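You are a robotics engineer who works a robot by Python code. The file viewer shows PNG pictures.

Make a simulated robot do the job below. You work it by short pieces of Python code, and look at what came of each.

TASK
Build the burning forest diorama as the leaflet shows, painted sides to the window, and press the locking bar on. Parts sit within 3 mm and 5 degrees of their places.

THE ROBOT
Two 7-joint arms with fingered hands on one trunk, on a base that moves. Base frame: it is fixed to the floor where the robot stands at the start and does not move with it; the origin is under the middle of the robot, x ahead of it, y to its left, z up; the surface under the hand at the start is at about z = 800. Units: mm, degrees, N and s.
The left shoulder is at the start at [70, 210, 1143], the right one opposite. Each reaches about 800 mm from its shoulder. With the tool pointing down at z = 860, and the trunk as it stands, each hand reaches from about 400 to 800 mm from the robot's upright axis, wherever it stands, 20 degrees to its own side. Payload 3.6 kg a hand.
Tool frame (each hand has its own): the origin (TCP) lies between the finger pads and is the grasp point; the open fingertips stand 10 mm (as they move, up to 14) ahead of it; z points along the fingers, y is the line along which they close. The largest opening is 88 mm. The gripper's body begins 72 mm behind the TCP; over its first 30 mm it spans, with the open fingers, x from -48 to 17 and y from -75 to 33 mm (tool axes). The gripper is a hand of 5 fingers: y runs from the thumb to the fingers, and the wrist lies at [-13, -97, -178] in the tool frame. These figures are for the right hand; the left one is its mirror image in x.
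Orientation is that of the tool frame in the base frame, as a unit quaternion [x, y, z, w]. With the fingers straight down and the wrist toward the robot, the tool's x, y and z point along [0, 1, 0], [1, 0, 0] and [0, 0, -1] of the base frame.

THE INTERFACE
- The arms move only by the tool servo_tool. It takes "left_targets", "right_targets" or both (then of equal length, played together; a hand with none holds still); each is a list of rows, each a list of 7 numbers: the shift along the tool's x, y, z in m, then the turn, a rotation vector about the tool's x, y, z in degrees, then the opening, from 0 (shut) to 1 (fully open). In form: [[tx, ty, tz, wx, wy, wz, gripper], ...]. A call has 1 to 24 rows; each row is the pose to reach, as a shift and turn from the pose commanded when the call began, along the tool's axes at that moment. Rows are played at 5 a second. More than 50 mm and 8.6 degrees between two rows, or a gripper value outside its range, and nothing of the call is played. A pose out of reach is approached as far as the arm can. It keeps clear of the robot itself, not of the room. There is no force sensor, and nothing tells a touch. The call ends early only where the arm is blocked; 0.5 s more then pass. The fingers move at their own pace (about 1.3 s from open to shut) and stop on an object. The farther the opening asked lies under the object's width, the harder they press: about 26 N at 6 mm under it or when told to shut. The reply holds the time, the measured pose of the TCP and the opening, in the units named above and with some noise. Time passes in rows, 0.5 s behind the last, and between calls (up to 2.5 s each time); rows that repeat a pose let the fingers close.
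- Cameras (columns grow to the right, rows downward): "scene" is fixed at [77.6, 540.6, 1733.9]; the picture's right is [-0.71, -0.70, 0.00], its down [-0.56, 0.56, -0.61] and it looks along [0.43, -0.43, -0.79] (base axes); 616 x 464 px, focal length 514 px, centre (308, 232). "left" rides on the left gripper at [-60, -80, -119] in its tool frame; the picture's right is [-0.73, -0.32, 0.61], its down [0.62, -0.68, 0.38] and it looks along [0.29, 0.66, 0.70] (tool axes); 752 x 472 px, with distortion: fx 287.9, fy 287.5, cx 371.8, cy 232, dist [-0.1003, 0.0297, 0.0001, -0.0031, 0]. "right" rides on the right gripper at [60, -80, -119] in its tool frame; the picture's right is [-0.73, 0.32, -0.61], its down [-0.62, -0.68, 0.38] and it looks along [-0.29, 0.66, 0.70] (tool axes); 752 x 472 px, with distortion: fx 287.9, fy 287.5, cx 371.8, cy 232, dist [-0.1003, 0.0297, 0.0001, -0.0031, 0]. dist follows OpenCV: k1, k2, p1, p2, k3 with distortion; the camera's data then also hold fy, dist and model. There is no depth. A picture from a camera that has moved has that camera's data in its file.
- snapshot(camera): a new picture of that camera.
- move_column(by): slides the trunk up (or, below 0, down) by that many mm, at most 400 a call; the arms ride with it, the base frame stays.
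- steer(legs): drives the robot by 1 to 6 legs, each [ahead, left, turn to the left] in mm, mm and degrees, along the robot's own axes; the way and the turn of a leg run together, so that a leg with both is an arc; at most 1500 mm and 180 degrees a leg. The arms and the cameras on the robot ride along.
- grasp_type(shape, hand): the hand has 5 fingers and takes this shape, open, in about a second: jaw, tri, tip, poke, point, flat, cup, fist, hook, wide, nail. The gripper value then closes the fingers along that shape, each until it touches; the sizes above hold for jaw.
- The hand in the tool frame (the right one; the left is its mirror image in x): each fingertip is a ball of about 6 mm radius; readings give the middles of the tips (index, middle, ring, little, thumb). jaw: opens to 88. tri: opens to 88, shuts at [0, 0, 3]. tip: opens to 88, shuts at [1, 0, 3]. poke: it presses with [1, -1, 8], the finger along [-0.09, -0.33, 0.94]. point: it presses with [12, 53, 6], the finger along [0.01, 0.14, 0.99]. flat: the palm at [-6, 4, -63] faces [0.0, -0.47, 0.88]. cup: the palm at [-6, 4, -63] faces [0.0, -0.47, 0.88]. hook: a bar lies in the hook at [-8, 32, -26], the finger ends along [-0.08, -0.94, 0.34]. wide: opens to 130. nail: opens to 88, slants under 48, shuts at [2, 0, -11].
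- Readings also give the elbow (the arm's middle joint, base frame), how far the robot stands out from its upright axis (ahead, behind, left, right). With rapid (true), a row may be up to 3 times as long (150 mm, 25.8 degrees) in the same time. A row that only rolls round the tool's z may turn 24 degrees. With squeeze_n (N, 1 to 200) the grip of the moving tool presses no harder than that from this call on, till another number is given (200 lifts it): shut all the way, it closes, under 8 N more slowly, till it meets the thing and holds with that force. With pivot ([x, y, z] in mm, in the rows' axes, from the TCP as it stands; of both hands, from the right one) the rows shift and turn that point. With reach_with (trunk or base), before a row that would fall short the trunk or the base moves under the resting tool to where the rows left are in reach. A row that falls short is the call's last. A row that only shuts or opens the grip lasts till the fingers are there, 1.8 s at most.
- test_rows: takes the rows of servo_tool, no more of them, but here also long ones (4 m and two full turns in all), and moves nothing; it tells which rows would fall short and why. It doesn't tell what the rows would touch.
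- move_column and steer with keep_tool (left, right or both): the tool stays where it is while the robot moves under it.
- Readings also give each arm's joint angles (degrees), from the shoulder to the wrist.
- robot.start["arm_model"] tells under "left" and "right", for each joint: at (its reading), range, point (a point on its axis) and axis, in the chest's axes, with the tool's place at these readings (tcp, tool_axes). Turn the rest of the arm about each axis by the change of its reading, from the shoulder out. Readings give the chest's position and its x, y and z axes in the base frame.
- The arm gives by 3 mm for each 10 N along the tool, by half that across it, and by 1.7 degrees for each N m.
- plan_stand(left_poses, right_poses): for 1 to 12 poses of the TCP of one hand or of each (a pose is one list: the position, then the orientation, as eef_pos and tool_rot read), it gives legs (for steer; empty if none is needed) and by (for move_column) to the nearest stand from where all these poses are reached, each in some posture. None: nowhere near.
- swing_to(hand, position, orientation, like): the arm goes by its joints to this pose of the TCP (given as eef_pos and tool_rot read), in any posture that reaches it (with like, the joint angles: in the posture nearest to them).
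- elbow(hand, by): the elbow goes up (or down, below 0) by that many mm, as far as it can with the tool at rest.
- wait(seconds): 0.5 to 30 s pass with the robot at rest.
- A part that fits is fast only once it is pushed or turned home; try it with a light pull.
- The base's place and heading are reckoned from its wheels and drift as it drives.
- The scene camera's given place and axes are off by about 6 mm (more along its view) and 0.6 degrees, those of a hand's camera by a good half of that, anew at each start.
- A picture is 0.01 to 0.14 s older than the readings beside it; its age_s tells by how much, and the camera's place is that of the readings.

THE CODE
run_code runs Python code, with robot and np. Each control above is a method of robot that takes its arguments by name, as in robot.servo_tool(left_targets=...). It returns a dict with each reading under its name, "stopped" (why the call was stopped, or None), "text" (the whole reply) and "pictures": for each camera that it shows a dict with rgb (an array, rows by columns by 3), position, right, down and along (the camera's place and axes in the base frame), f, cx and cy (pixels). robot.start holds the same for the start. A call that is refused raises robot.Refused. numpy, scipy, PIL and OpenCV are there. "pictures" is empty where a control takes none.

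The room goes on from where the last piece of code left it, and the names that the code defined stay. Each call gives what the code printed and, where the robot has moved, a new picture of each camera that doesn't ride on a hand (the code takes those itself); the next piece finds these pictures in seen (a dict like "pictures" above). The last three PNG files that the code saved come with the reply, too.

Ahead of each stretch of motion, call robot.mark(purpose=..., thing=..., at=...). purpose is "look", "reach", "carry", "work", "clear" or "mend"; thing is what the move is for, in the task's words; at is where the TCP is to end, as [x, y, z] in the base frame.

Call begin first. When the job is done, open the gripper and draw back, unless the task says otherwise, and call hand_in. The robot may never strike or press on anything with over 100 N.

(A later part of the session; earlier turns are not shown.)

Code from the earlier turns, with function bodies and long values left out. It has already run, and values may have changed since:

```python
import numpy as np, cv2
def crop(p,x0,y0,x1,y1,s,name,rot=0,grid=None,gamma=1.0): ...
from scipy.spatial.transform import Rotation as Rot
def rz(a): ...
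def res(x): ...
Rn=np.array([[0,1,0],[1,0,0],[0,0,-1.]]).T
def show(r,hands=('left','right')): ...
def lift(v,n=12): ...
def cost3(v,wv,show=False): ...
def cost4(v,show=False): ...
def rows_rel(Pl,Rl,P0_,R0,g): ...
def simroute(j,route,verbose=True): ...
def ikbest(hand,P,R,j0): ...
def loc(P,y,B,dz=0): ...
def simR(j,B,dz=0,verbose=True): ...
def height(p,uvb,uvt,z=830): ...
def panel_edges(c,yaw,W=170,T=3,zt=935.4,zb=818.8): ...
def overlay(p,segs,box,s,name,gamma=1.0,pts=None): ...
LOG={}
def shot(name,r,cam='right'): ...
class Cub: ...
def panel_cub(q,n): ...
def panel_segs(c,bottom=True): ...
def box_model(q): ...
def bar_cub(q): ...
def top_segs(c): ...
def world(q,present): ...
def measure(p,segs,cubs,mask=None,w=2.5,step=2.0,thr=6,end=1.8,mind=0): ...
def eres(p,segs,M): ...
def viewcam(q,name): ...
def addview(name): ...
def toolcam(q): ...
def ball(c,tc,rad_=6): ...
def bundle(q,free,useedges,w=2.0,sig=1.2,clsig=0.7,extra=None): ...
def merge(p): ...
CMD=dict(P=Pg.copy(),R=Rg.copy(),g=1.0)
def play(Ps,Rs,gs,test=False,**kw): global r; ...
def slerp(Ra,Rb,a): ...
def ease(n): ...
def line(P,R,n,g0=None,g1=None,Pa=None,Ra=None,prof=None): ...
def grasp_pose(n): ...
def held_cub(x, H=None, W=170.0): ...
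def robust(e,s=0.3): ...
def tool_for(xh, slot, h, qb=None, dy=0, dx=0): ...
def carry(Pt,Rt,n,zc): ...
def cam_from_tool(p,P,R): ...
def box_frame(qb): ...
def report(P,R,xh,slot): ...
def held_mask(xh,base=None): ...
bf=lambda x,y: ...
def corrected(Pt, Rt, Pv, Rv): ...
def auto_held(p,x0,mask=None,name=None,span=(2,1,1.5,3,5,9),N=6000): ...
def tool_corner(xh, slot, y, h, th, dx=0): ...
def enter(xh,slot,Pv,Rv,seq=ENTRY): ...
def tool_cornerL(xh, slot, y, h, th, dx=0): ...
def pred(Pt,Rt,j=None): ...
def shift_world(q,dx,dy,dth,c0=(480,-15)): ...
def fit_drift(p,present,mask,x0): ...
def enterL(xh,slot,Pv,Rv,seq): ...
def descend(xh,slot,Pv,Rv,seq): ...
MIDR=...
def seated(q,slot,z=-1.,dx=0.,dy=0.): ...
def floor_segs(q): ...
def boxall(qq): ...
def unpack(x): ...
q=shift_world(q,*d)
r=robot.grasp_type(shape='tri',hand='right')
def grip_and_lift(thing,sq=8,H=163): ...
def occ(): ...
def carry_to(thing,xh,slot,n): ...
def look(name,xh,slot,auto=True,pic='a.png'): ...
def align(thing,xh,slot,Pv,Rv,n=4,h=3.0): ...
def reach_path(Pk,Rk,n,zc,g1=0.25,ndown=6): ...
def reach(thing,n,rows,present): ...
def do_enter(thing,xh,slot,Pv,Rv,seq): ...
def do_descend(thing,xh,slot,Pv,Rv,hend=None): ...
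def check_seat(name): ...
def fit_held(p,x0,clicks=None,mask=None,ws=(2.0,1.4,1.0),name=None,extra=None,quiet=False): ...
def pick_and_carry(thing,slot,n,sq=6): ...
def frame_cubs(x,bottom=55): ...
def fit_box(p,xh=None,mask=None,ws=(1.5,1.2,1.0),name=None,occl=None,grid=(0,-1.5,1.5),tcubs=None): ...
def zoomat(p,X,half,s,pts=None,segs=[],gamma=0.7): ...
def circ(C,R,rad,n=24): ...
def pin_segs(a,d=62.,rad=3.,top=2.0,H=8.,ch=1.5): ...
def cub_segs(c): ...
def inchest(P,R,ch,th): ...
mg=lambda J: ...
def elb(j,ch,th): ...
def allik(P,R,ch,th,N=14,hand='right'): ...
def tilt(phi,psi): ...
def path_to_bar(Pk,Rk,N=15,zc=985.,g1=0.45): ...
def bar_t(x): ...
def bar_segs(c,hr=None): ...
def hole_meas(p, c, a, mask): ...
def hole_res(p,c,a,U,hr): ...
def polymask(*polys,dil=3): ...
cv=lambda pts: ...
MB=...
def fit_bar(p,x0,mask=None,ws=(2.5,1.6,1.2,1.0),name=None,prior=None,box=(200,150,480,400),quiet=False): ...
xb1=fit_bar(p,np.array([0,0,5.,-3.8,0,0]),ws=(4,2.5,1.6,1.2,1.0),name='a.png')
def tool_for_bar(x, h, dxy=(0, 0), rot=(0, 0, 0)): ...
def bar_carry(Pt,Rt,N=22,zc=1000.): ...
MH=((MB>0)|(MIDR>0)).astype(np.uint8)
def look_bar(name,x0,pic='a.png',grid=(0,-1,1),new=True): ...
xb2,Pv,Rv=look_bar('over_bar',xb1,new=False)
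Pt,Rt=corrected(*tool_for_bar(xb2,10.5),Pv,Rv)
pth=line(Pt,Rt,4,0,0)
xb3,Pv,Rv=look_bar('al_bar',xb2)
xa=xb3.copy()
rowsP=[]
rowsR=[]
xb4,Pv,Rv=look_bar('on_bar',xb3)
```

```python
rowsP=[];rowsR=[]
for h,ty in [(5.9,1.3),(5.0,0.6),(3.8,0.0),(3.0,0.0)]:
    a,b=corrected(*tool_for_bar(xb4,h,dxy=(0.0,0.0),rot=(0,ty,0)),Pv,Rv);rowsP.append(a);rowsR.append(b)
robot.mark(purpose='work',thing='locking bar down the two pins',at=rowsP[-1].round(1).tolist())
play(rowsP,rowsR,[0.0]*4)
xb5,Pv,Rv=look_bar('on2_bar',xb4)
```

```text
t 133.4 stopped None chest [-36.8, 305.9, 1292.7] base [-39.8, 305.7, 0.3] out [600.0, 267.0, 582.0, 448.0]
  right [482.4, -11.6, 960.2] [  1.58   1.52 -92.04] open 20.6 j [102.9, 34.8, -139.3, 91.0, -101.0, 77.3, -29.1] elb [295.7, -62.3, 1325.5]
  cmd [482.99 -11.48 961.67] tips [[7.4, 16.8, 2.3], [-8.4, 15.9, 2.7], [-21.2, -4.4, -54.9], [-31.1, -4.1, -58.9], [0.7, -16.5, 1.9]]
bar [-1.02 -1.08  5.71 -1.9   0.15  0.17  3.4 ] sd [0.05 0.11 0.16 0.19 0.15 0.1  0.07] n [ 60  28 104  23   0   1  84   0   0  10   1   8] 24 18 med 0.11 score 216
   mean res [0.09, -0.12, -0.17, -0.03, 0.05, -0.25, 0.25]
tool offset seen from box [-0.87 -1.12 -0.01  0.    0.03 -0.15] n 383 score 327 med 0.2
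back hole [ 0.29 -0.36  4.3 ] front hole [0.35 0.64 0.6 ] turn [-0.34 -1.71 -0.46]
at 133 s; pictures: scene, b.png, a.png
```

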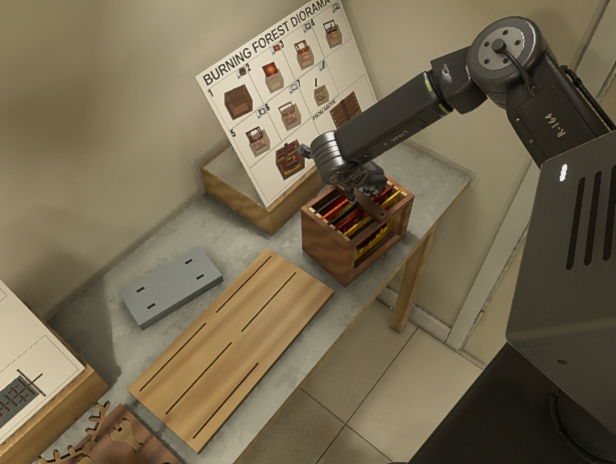

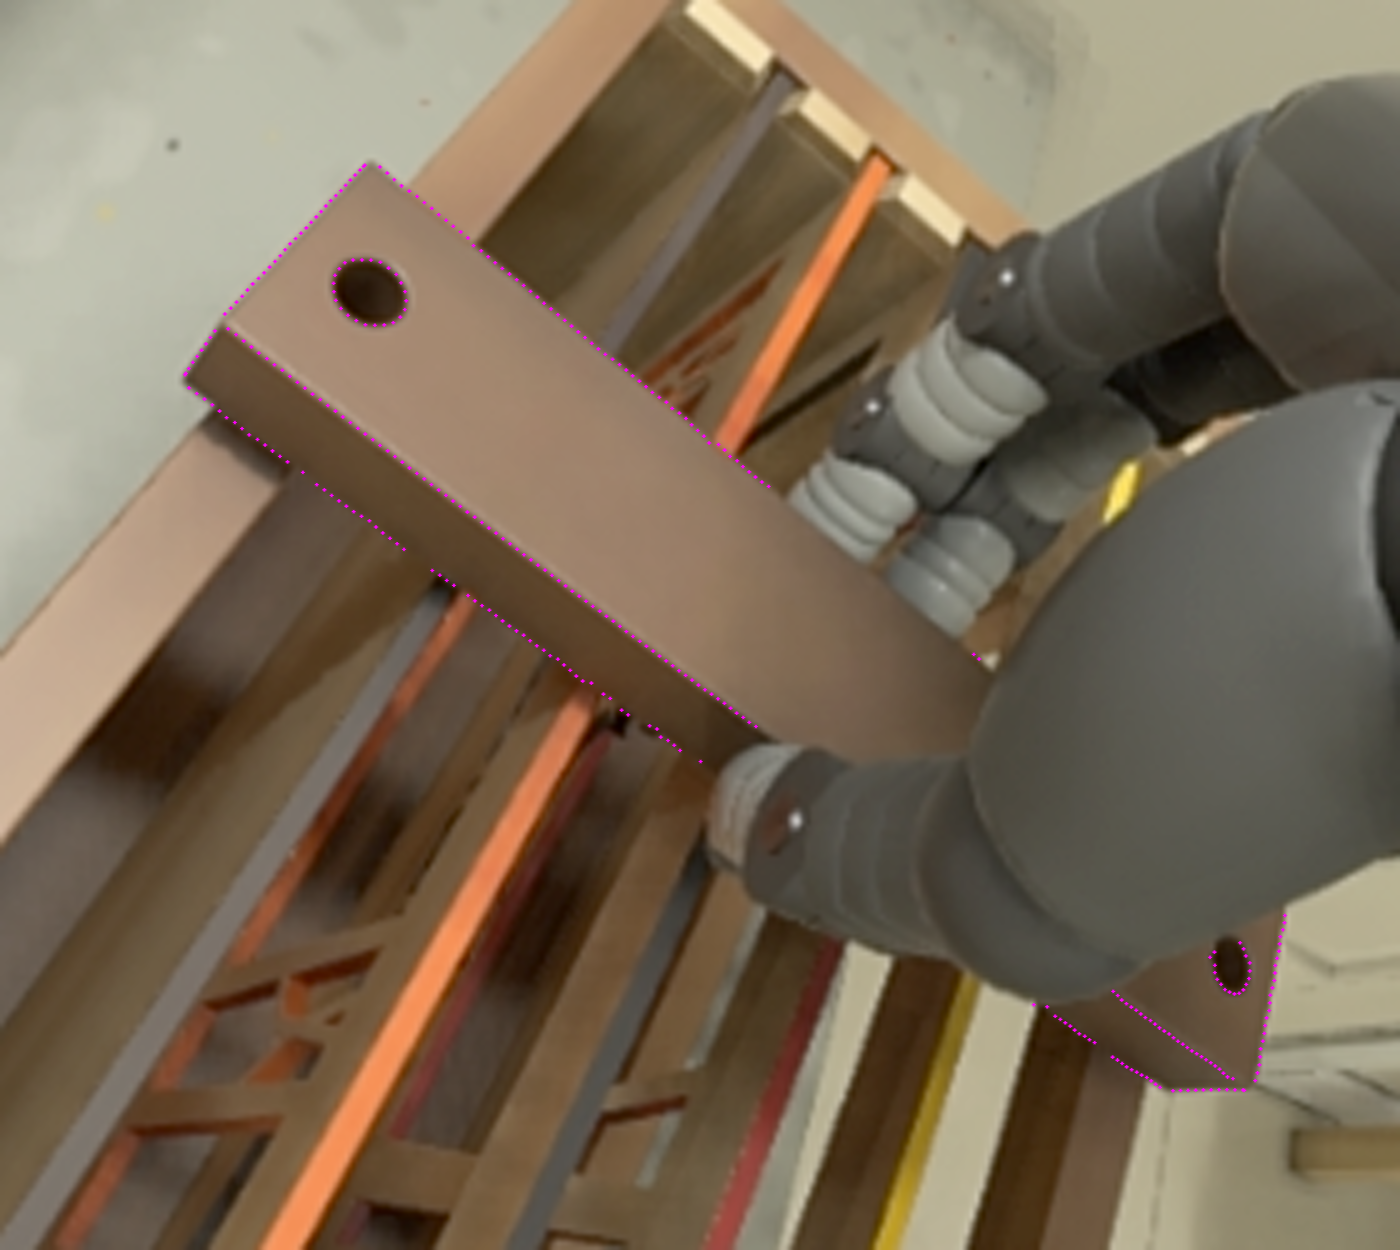

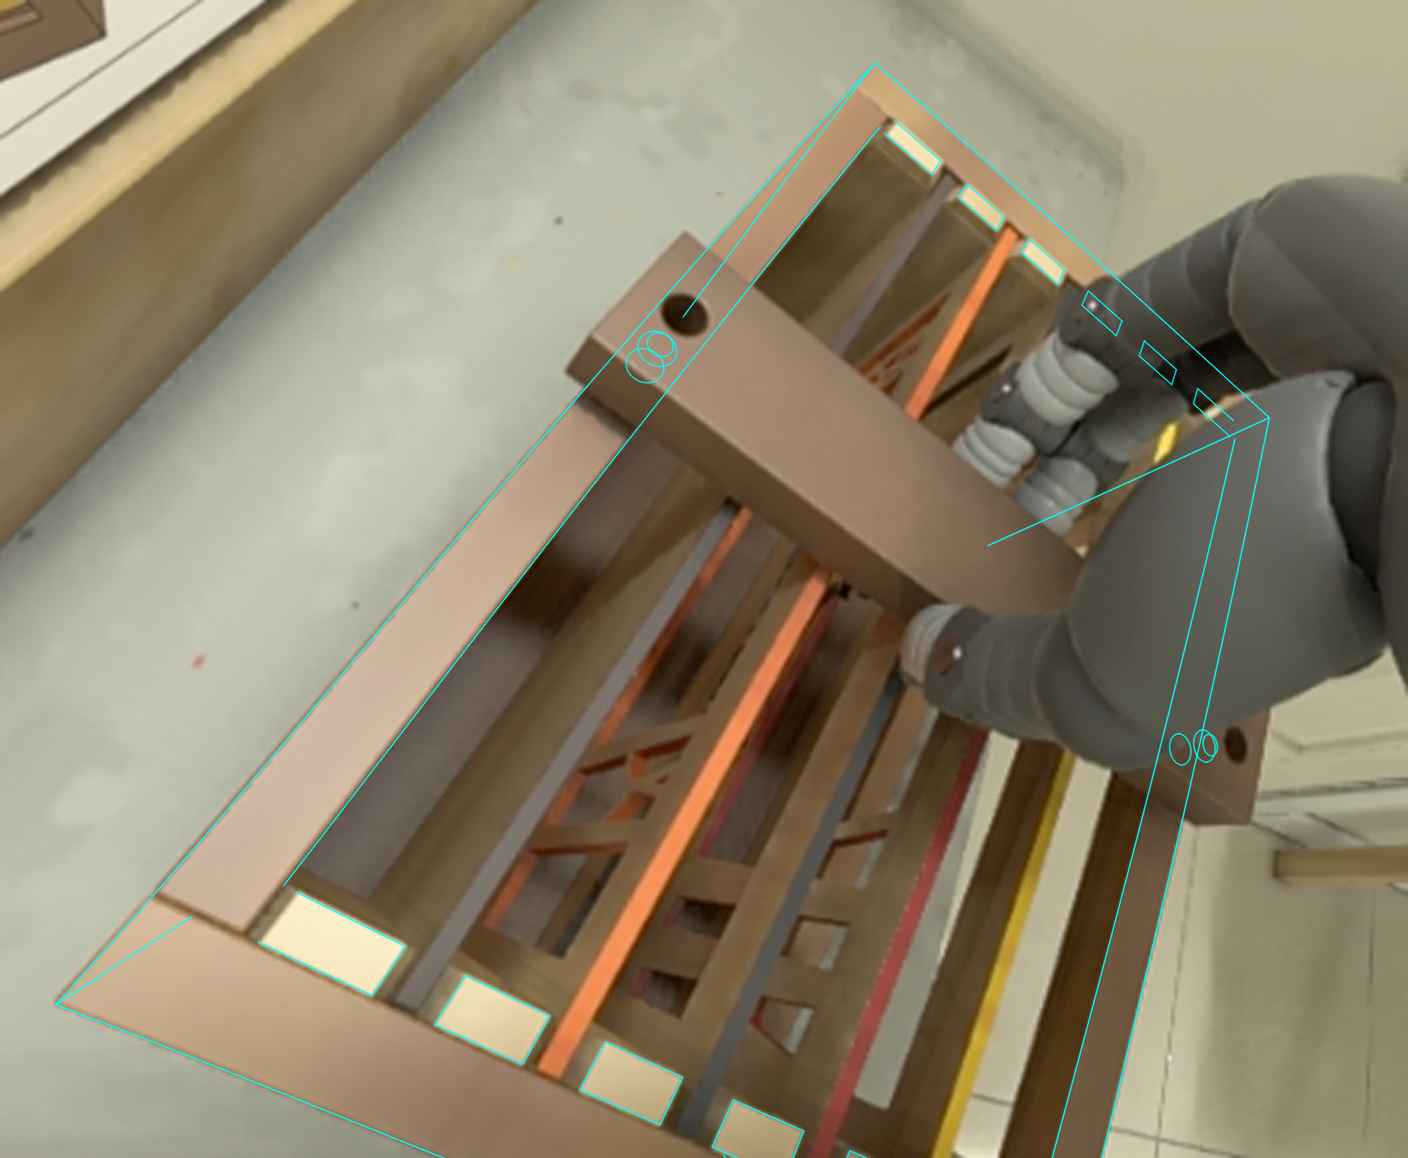

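```python
rowsP=[];rowsR=[]
for h,ty in [(1.5,-0.8),(0.0,0.2),(-1.5,0.5)]:
    a,b=corrected(*tool_for_bar(xb5,h,dxy=(0.1,0.0),rot=(0,ty,-0.2)),Pv,Rv);rowsP.append(a);rowsR.append(b)
robot.mark(purpose='work',thing='locking bar down the two pins',at=rowsP[-1].round(1).tolist())
play(rowsP,rowsR,[0.0]*3)
xb6,Pv,Rv=look_bar('on3_bar',xb5)
```

```text
t 134.4 stopped None chest [-37.1, 306.1, 1292.7] base [-39.8, 305.8, 0.3] out [604.0, 267.0, 582.0, 446.0]
  right [483.0, -12.9, 958.0] [ -0.49   1.94 -91.96] open 20.6 j [102.1, 34.5, -138.8, 89.1, -99.3, 77.5, -32.0] elb [293.5, -60.8, 1324.4]
  cmd [483.19 -11.7  957.68] tips [[7.4, 16.8, 2.3], [-8.4, 15.9, 2.7], [-21.2, -4.4, -54.9], [-31.1, -4.1, -58.9], [0.7, -16.5, 1.9]]
bar [-0.85 -1.04  5.23 -2.31 -0.06  0.43  3.36] sd [0.05 0.11 0.16 0.2  0.16 0.1  0.07] n [ 61  28 106  23   0   1  81   0   0  10   1   7] 24 19 med 0.1 score 210
   mean res [0.07, -0.09, -0.14, -0.07, 0.03, -0.39, 0.33]
tool offset seen from box [-1.51  0.14 -0.06 -0.02  0.05 -0.13] n 388 score 332 med 0.2
back hole [-0.08 -0.37 -0.4 ] front hole [-0.07  0.69  0.87] turn [-0.35  0.59 -0.49]
at 134 s; pictures: scene, b.png, a.png
```

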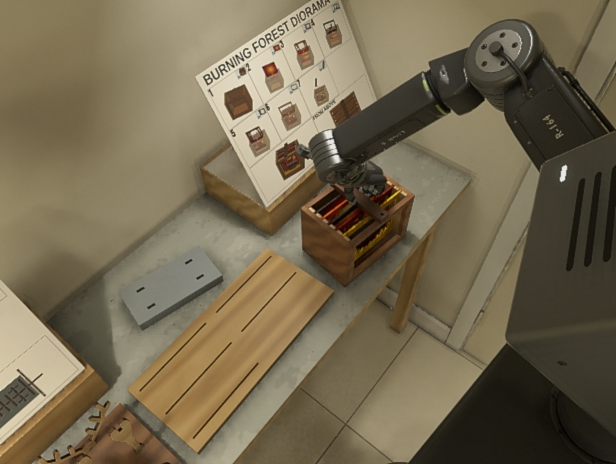

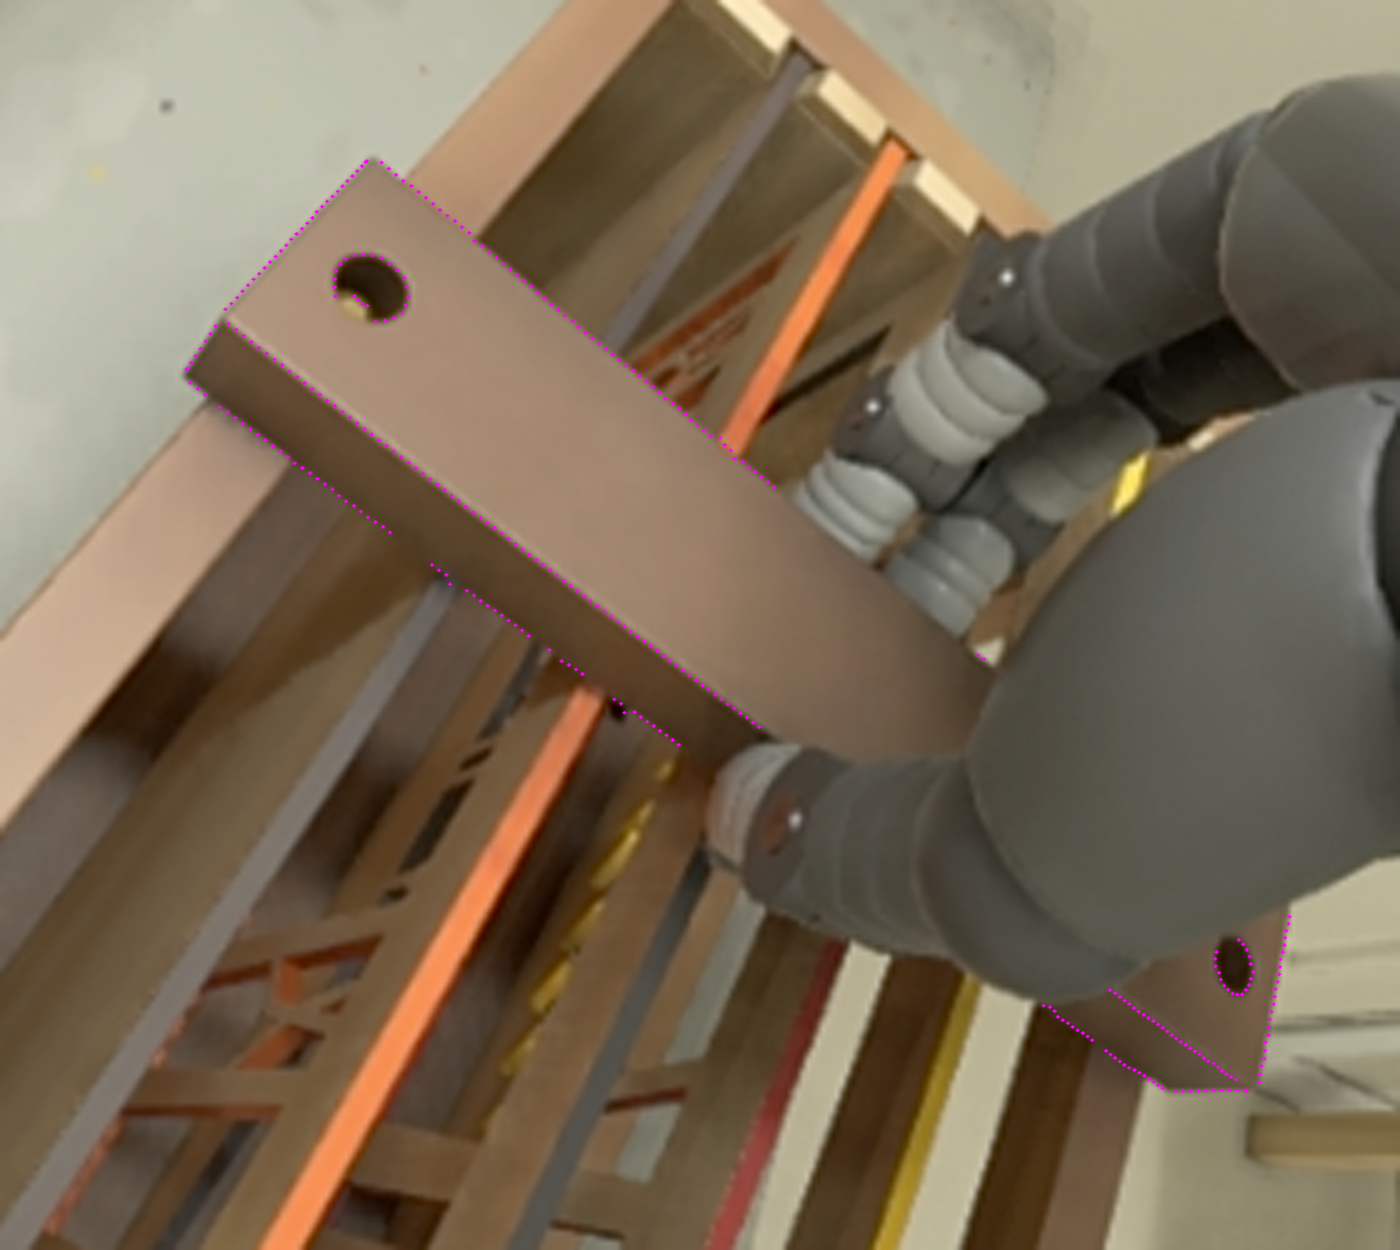

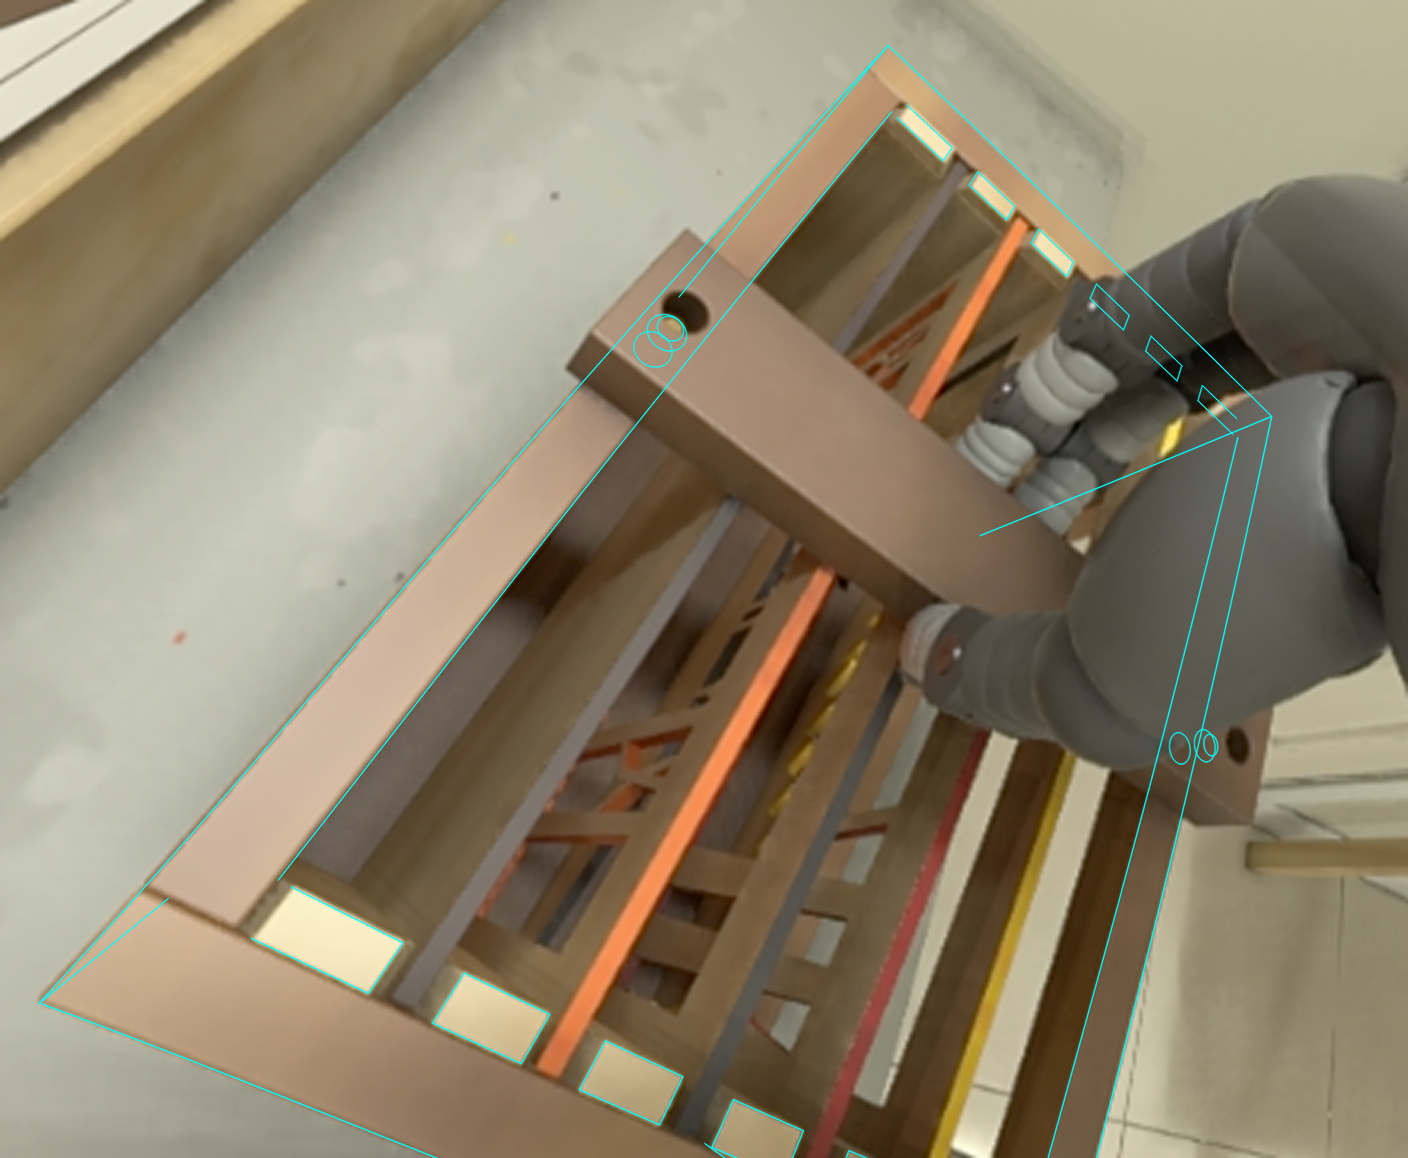

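```python
off=CMD['P']-Pv;print('cmd - seen',off)
O,Rb=box_frame(q)
Rp=rz(q['byaw']-86)@Rn@tilt(0,3)
TIP=np.array([1,-1,8.])
def press_pose(x,h): return O+Rb@[x,0,14+h]-Rp@TIP+np.array([0.8,1.0,0.6])
P0=CMD['P'].copy();R0=CMD['R'].copy();P1=press_pose(55,18)
Ps=[P0,P0+[0,0,9],P0+[4,0,20]]+[np.r_[(P0+(P1-P0)*t)[:2],P1[2]] for t in (0.35,0.7,0.93,1)]
Rs=[R0,R0,R0]+[slerp(R0,Rp,t) for t in (0.35,0.7,0.93,1)]
chk=[press_pose(55,-12),press_pose(-55,10),press_pose(-55,-12)]
txt=robot.test_rows(right_targets=rows_rel(Ps+chk,Rs+[Rp]*3,P0,R0,0.42))['text'];print(txt[:300]);assert txt.startswith('every row')
robot.mark(purpose='reach',thing='locking bar, over the back pin',at=P1.round(1).tolist())
play(Ps,Rs,[0.42]*len(Ps))
r=robot.grasp_type(shape='poke',hand='right');show(r,['right']);print(r['right_fingertips'],r['right_opening'])
p=shot('poke0',r);crop(p,60,60,560,472,3,'a.png',gamma=0.7)
```

```text
cmd - seen [ 1.69  1.62 -0.2 ]
every row is in reach
right fingertips at the last pose, as now bent (base frame): [[433.0, -28.0, 951.0], [418.0, -28.0, 951.0], [404.0, -12.0, 1010.0], [394.0, -12.0, 1014.0], [425.0, 5.0, 954.0]]
t 137.3 stopped None chest [-36.5, 306.2, 1292.7] base [-39.8, 305.8, 0.3] out [648.0, 267.0, 582.0, 432.0]
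  right [534.2, -14.2, 986.1] [ -0.07   3.09 -88.17] open 35.8 j [102.1, 31.9, -135.7, 78.3, -97.0, 77.0, -44.2] elb [301.8, -52.8, 1329.3]
  cmd [535.47 -14.58 985.98] tips [[5.8, 23.5, 4.1], [-8.2, 25.7, 4.2], [-20.6, -6.1, -46.1], [-30.9, -6.6, -52.0], [-0.5, -25.4, 2.0]]
t 138.9 stopped None chest [-36.5, 306.2, 1292.7] base [-39.8, 305.8, 0.3] out [648.0, 267.0, 582.0, 433.0]
  right [534.2, -14.2, 986.2] [  0.05   3.1  -88.05] open 0.0 j [102.1, 31.9, -135.7, 78.4, -97.1, 77.0, -44.1] elb [301.8, -52.8, 1329.3]
[[0.4, 3.2, 3.3], [-6.4, -2.7, -35.7], [-20.3, -6.2, -42.5], [-31.8, -7.2, -49.1], [9.6, -0.1, -30.8]] 0.0
at 139 s; pictures: scene, a.png
```

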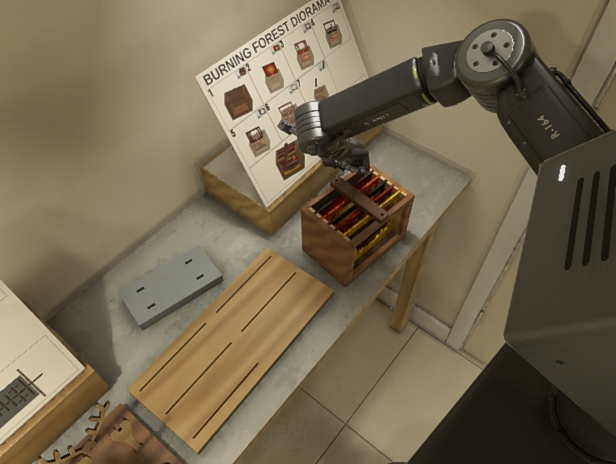

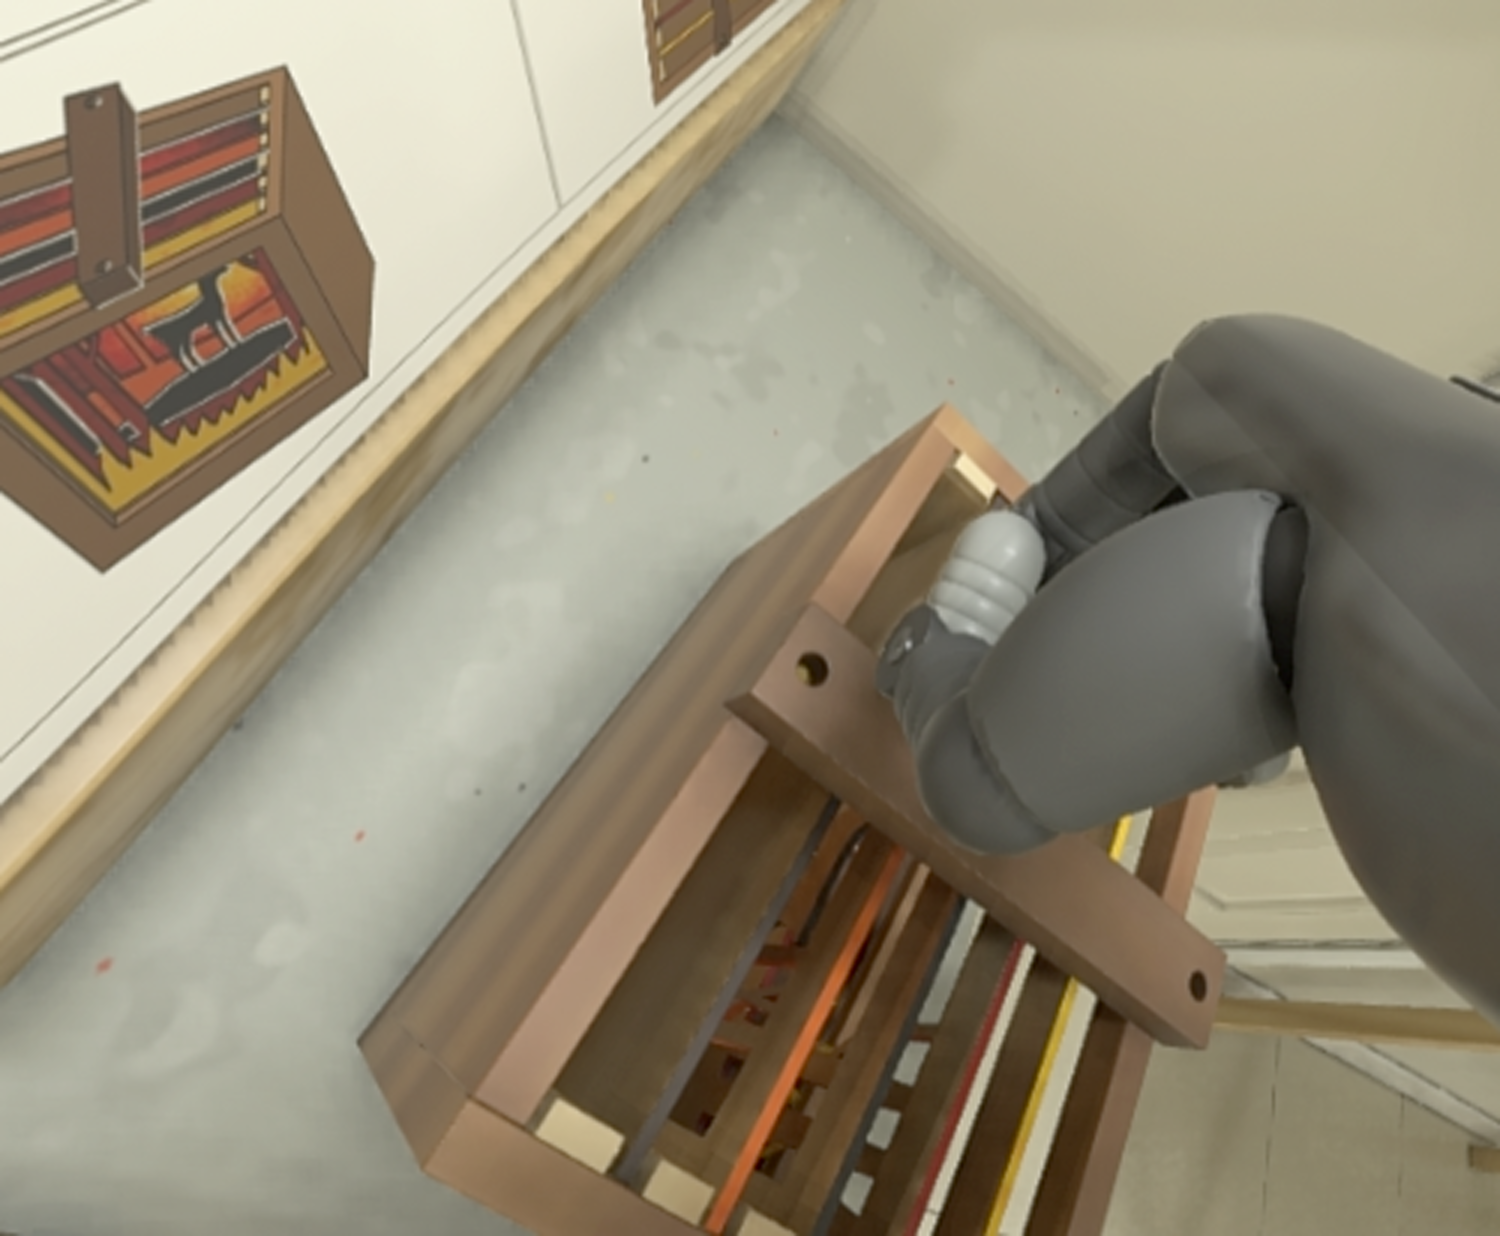

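```python
cv3=lambda pts:[(60+x/3,60+y/3) for x,y in pts]
MP=polymask(cv3([(875,680),(900,620),(930,590),(975,515),(1020,498),(1170,355),(1230,315),(1300,320),(1500,400),(2080,400),(2080,1240),(1700,1240),(1500,1020),(1370,900),(1300,760),(1280,782),(1220,790),(1060,838),(1000,855),(950,840),(920,790),(900,725)]),dil=2)
def seat(name,mask,pic='a.png',box=(170,170,500,472)):
    p=LOG[name];O,Rb=box_frame(q);m=merge(p)
    def tool_x(P,R): return np.r_[R.T@(O+Rb@[0,0,7]-P),Rot.from_matrix(R.T@Rb@np.diag([1.,-1,-1])).as_rotvec(degrees=True)]
    c=bar_t(tool_x(m['Pm'],m['Rm']))
    Pv,Rv=fit_box(p,None,mask=mask,occl=occ(),grid=(0,-1,1),tcubs=[Cub(c.c,c.R,np.array(c.h)+2.5)])
    x=fit_bar(p,tool_x(Pv,Rv),mask,ws=(1.6,1.2,1.0));c=bar_t(x);w=Cub(Pv+Rv@c.c,Rv@c.R,c.h)
    print('back hole',(Rb.T@(w.c+w.R@[62,0,-7]-O)-[62,0,0]).round(2),'front hole',(Rb.T@(w.c+w.R@[-62,0,-7]-O)+[62,0,0]).round(2),'turn',Rot.from_matrix(Rb.T@w.R).as_euler('xyz',degrees=True).round(2))
    if pic: overlay(cam_from_tool(p,Pv,Rv),cub_segs(Cub(O+Rb@[0,0,7],Rb,[70,12,7])),box,4.2,pic,gamma=0.7)
    return Pv,Rv
Pv,Rv=seat('poke0',MP)
tip=np.array(r['right_fingertips'][0]);print('tip centre in box frame',Rb.T@(Pv+Rv@tip-O), 'cmd-seen',CMD['P']-Pv)
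```

```text
tool offset seen from box [-0.59 -0.2  -0.45 -0.12 -0.06 -0.08] n 151 score 232 med 0.24
bar [-52.47  -2.6   33.26  -4.6    0.05   3.92   3.37] sd [0.2  0.18 0.38 0.24 0.22 0.11 0.08] n [ 57  23 126  20   0  20 117   0   0   8   4   5] 24 24 med 0.15 score 229
   mean res [0.1, 0.18, -0.05, -0.11, -0.47, 0.04, 0.08, 0.14, -0.21]
back hole [-0.18 -0.07 -0.07] front hole [-0.18  0.08 -0.44] turn [-1.62 -0.17 -0.07]
tip centre in box frame [52.96 -3.59 36.52] cmd-seen [2.52 0.05 0.56]
at 139 s; pictures: a.png
```

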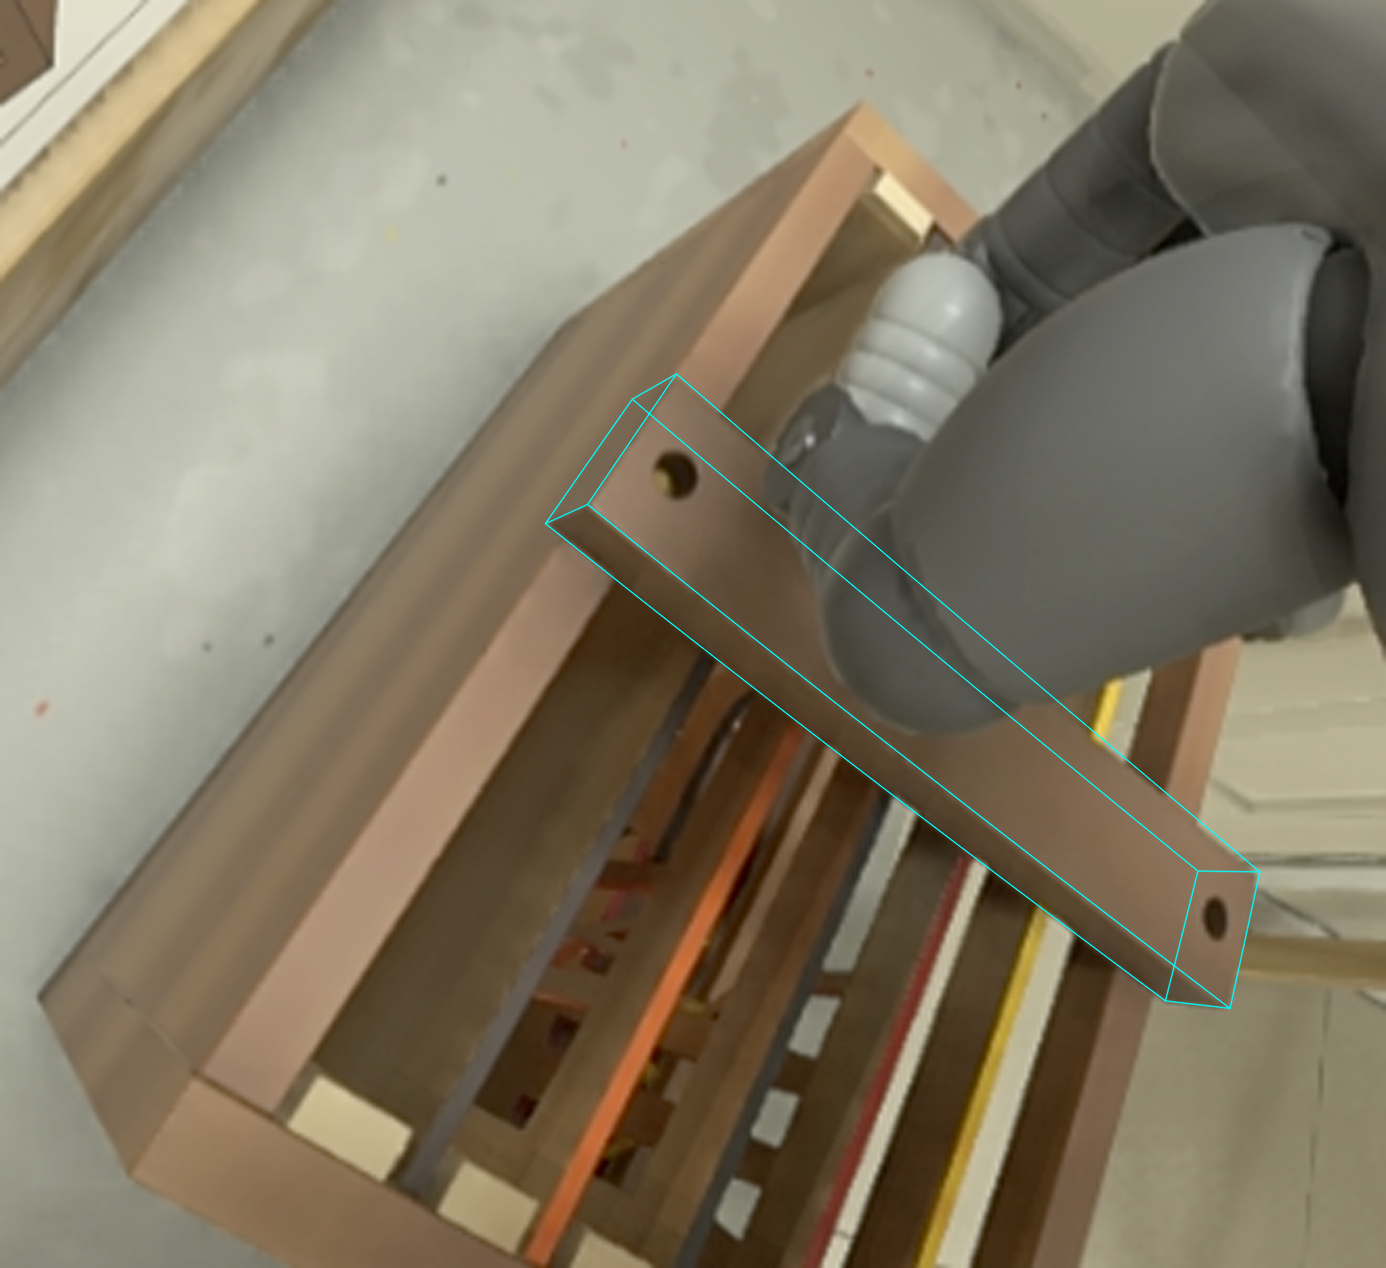

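```python
tipw=Pv+Rv@np.array([0.6,2.5,3.2]);Pc0=CMD['P'].copy()
def tip_to(x,y,z): return Pc0+(O+Rb@[x,y,z]-tipw)
Ps=[tip_to(55,-0.8,30),tip_to(56.5,0,23.5),tip_to(56.5,0,19.5),tip_to(56.5,0,16),tip_to(56.5,0,13),tip_to(56.5,0,11)]
robot.mark(purpose='work',thing='press the locking bar on at the back pin',at=Ps[-1].round(1).tolist())
play(Ps,[CMD['R']]*6,[1.0]*6,squeeze_n=200)
p=shot('press1',r);Pv1,Rv1=seat('press1',MP)
tip=np.array(r['right_fingertips'][0]);print('tip centre in box frame',Rb.T@(Pv1+Rv1@tip-O), 'cmd-seen',CMD['P']-Pv1)
```

```text
t 140.7 stopped None chest [-39.5, 306.6, 1292.8] base [-39.8, 305.7, 0.3] out [652.0, 267.0, 583.0, 420.0]
  right [538.4, -12.2, 965.3] [  0.28   2.97 -88.04] open 0.0 j [99.1, 29.5, -136.9, 74.4, -96.6, 74.3, -44.1] elb [307.3, -36.8, 1315.4]
  cmd [538.94 -11.82 960.33] tips [[2.4, -2.5, 1.6], [-6.9, -3.4, -39.4], [-21.8, -6.1, -46.2], [-32.1, -7.3, -51.9], [4.5, -4.6, -34.6]]
tool offset seen from box [-0.61 -0.08  0.96 -0.02 -0.06 -0.01] n 27 score 210 med 0.4
bar [-56.86  -2.22  13.34  -4.25  -0.57   4.     3.41] sd [0.2  0.18 0.32 0.25 0.19 0.11 0.1 ] n [47 24 77 21  0 13 80  0  0 10  7  7] 10 24 med 0.1 score 206
   mean res [0.01, 0.09, -0.05, -0.03, -0.06, 0.03, -0.03, 0.09, -0.25]
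back hole [-0.12  1.07  0.5 ] front hole [-0.12  1.34  1.14] turn [-1.3   0.3  -0.12]
tip centre in box frame [58.99  5.03 19.9 ] cmd-seen [ 1.49  0.07 -6.47]
at 141 s; pictures: scene, a.png
```

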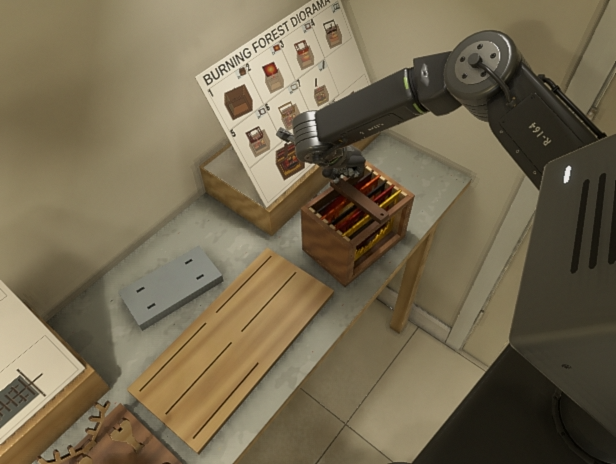

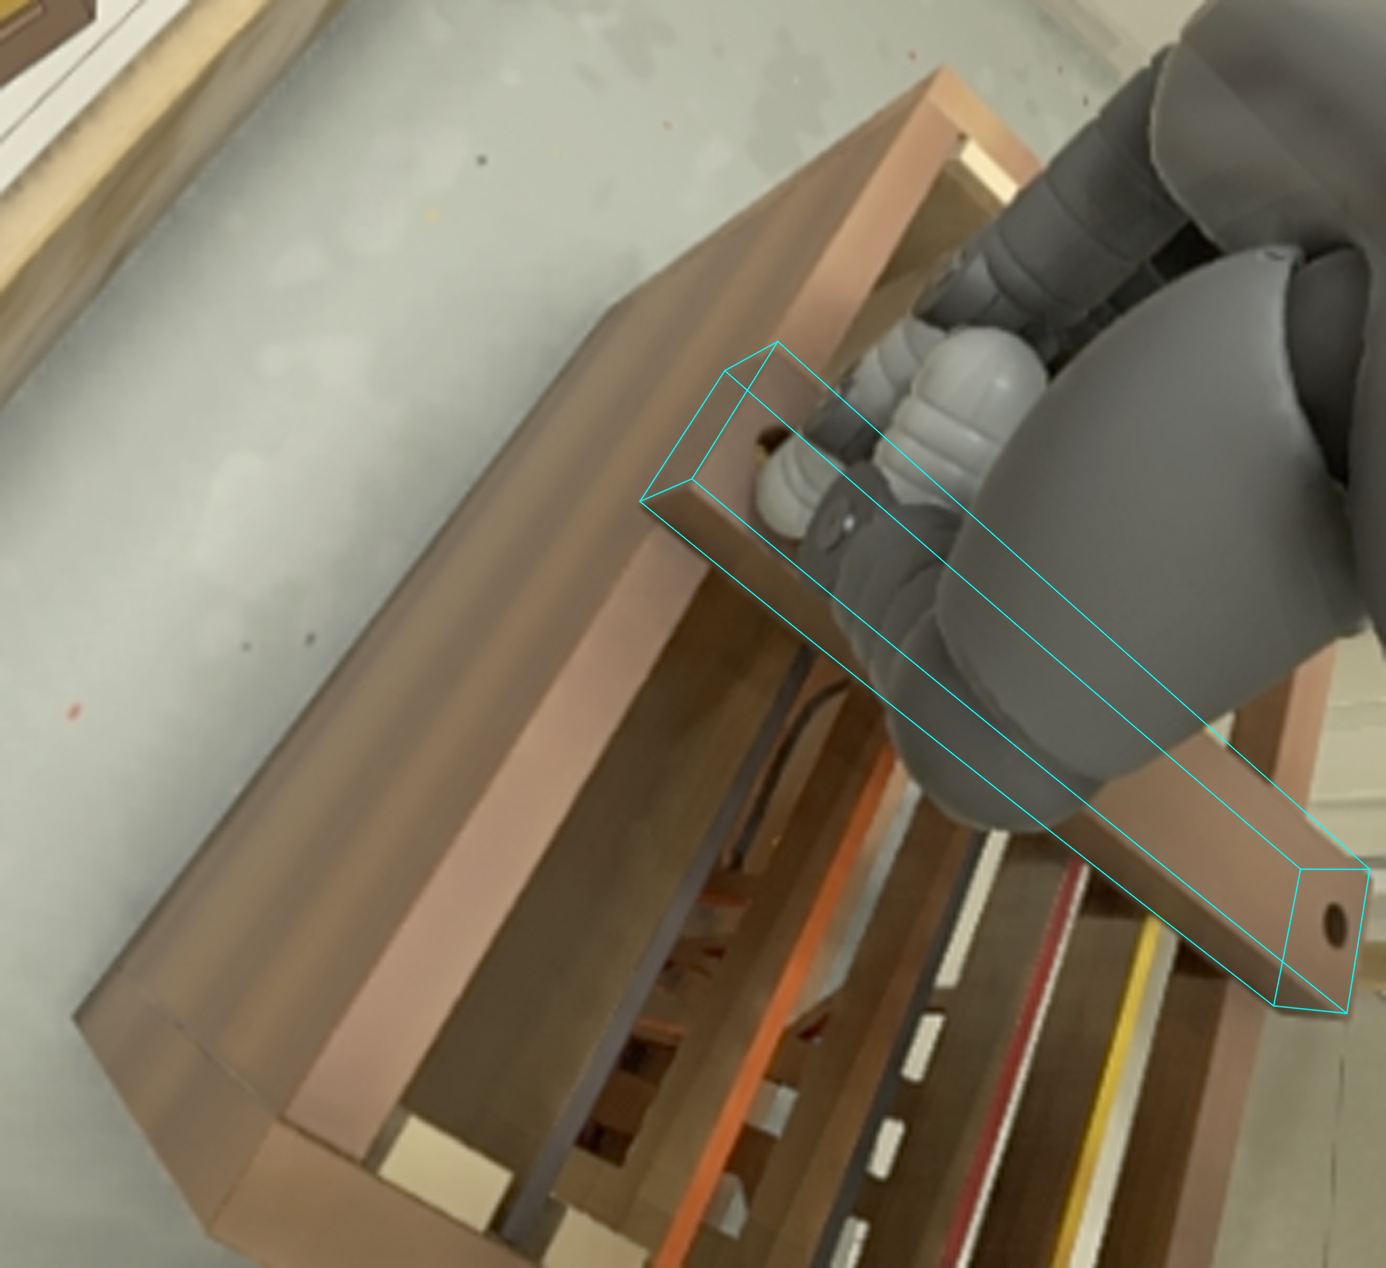

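```python
Pnow=CMD['P'].copy()
tipw=Pv+Rv@np.array([1.6,-0.8,2.4])
Ps=[Pnow-[0,0,2.5],Pnow+[0,0,5],tip_to(53,1,27),tip_to(38,-0.5,33),tip_to(10,-1.5,35),tip_to(-22,-1.5,35),tip_to(-46,-1.5,33),tip_to(-55,-1.5,28),tip_to(-56.5,-1.5,23),tip_to(-56.5,-1.5,19),tip_to(-56.5,-1.5,15),tip_to(-56.5,-1.5,11.5),tip_to(-56.5,-1.5,8.5)]
txt=robot.test_rows(right_targets=rows_rel(Ps,[CMD['R']]*len(Ps),CMD['P'],CMD['R'],1.0))['text'];print(txt[:60]);assert txt.startswith('every row')
robot.mark(purpose='work',thing='press the locking bar on, back pin then front pin',at=Ps[-1].round(1).tolist())
play(Ps,[CMD['R']]*len(Ps),[1.0]*len(Ps))
p=shot('press2',r)
MP2=((MP>0)|(polymask([(170+x/4.2,170+y/4.2) for x,y in [(755,480),(830,400),(920,310),(1160,50),(1386,100),(1386,640),(1100,800),(1010,835),(930,800),(885,700),(800,560)]])>0)).astype(np.uint8)
Pv2,Rv2=seat('press2',MP2,box=(100,100,480,440))
tip=np.array(r['right_fingertips'][0]);print('tip centre in box frame',Rb.T@(Pv2+Rv2@tip-O), 'cmd-seen',CMD['P']-Pv2)
```

```text
every row is in reach
right fingertips at the last pose, as 
t 144.0 stopped None chest [-41.8, 306.0, 1290.9] base [-39.8, 305.7, 0.3] out [537.0, 267.0, 583.0, 477.0]
  right [424.5, -14.1, 966.6] [  0.73   2.74 -88.03] open 0.0 j [108.4, 41.5, -143.6, 106.7, -106.1, 76.8, -24.5] elb [268.5, -96.2, 1343.3]
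  cmd [425.06 -12.78 956.89] tips [[1.8, -3.2, 1.7], [-6.9, -3.4, -39.4], [-21.8, -6.1, -46.2], [-32.1, -7.3, -51.9], [5.6, -3.1, -33.9]]
tool offset seen from box [-1.2  -1.32 -0.15  0.01  0.1  -0.06] n 689 score 638 med 0.23
bar [57.78 -0.38 15.45 -3.34 -0.17  3.8   3.48] sd [0.15 0.11 0.18 0.12 0.26 0.13 0.08] n [156  32 200   0   0   0 181   0   0   7   0  10] 24 0 med 0.06 score 470
   mean res [0.02, 0.0, 0.01, 0.01, 0.91, 0.03]
back hole [ 0.32 -0.47 -0.69] front hole [ 0.32 -0.61 -1.54] turn [-0.5  -0.39  0.06]
tip centre in box frame [-55.88  -2.11  19.12] cmd-seen [ 2.04  3.04 -9.24]
at 144 s; pictures: scene, a.png
```

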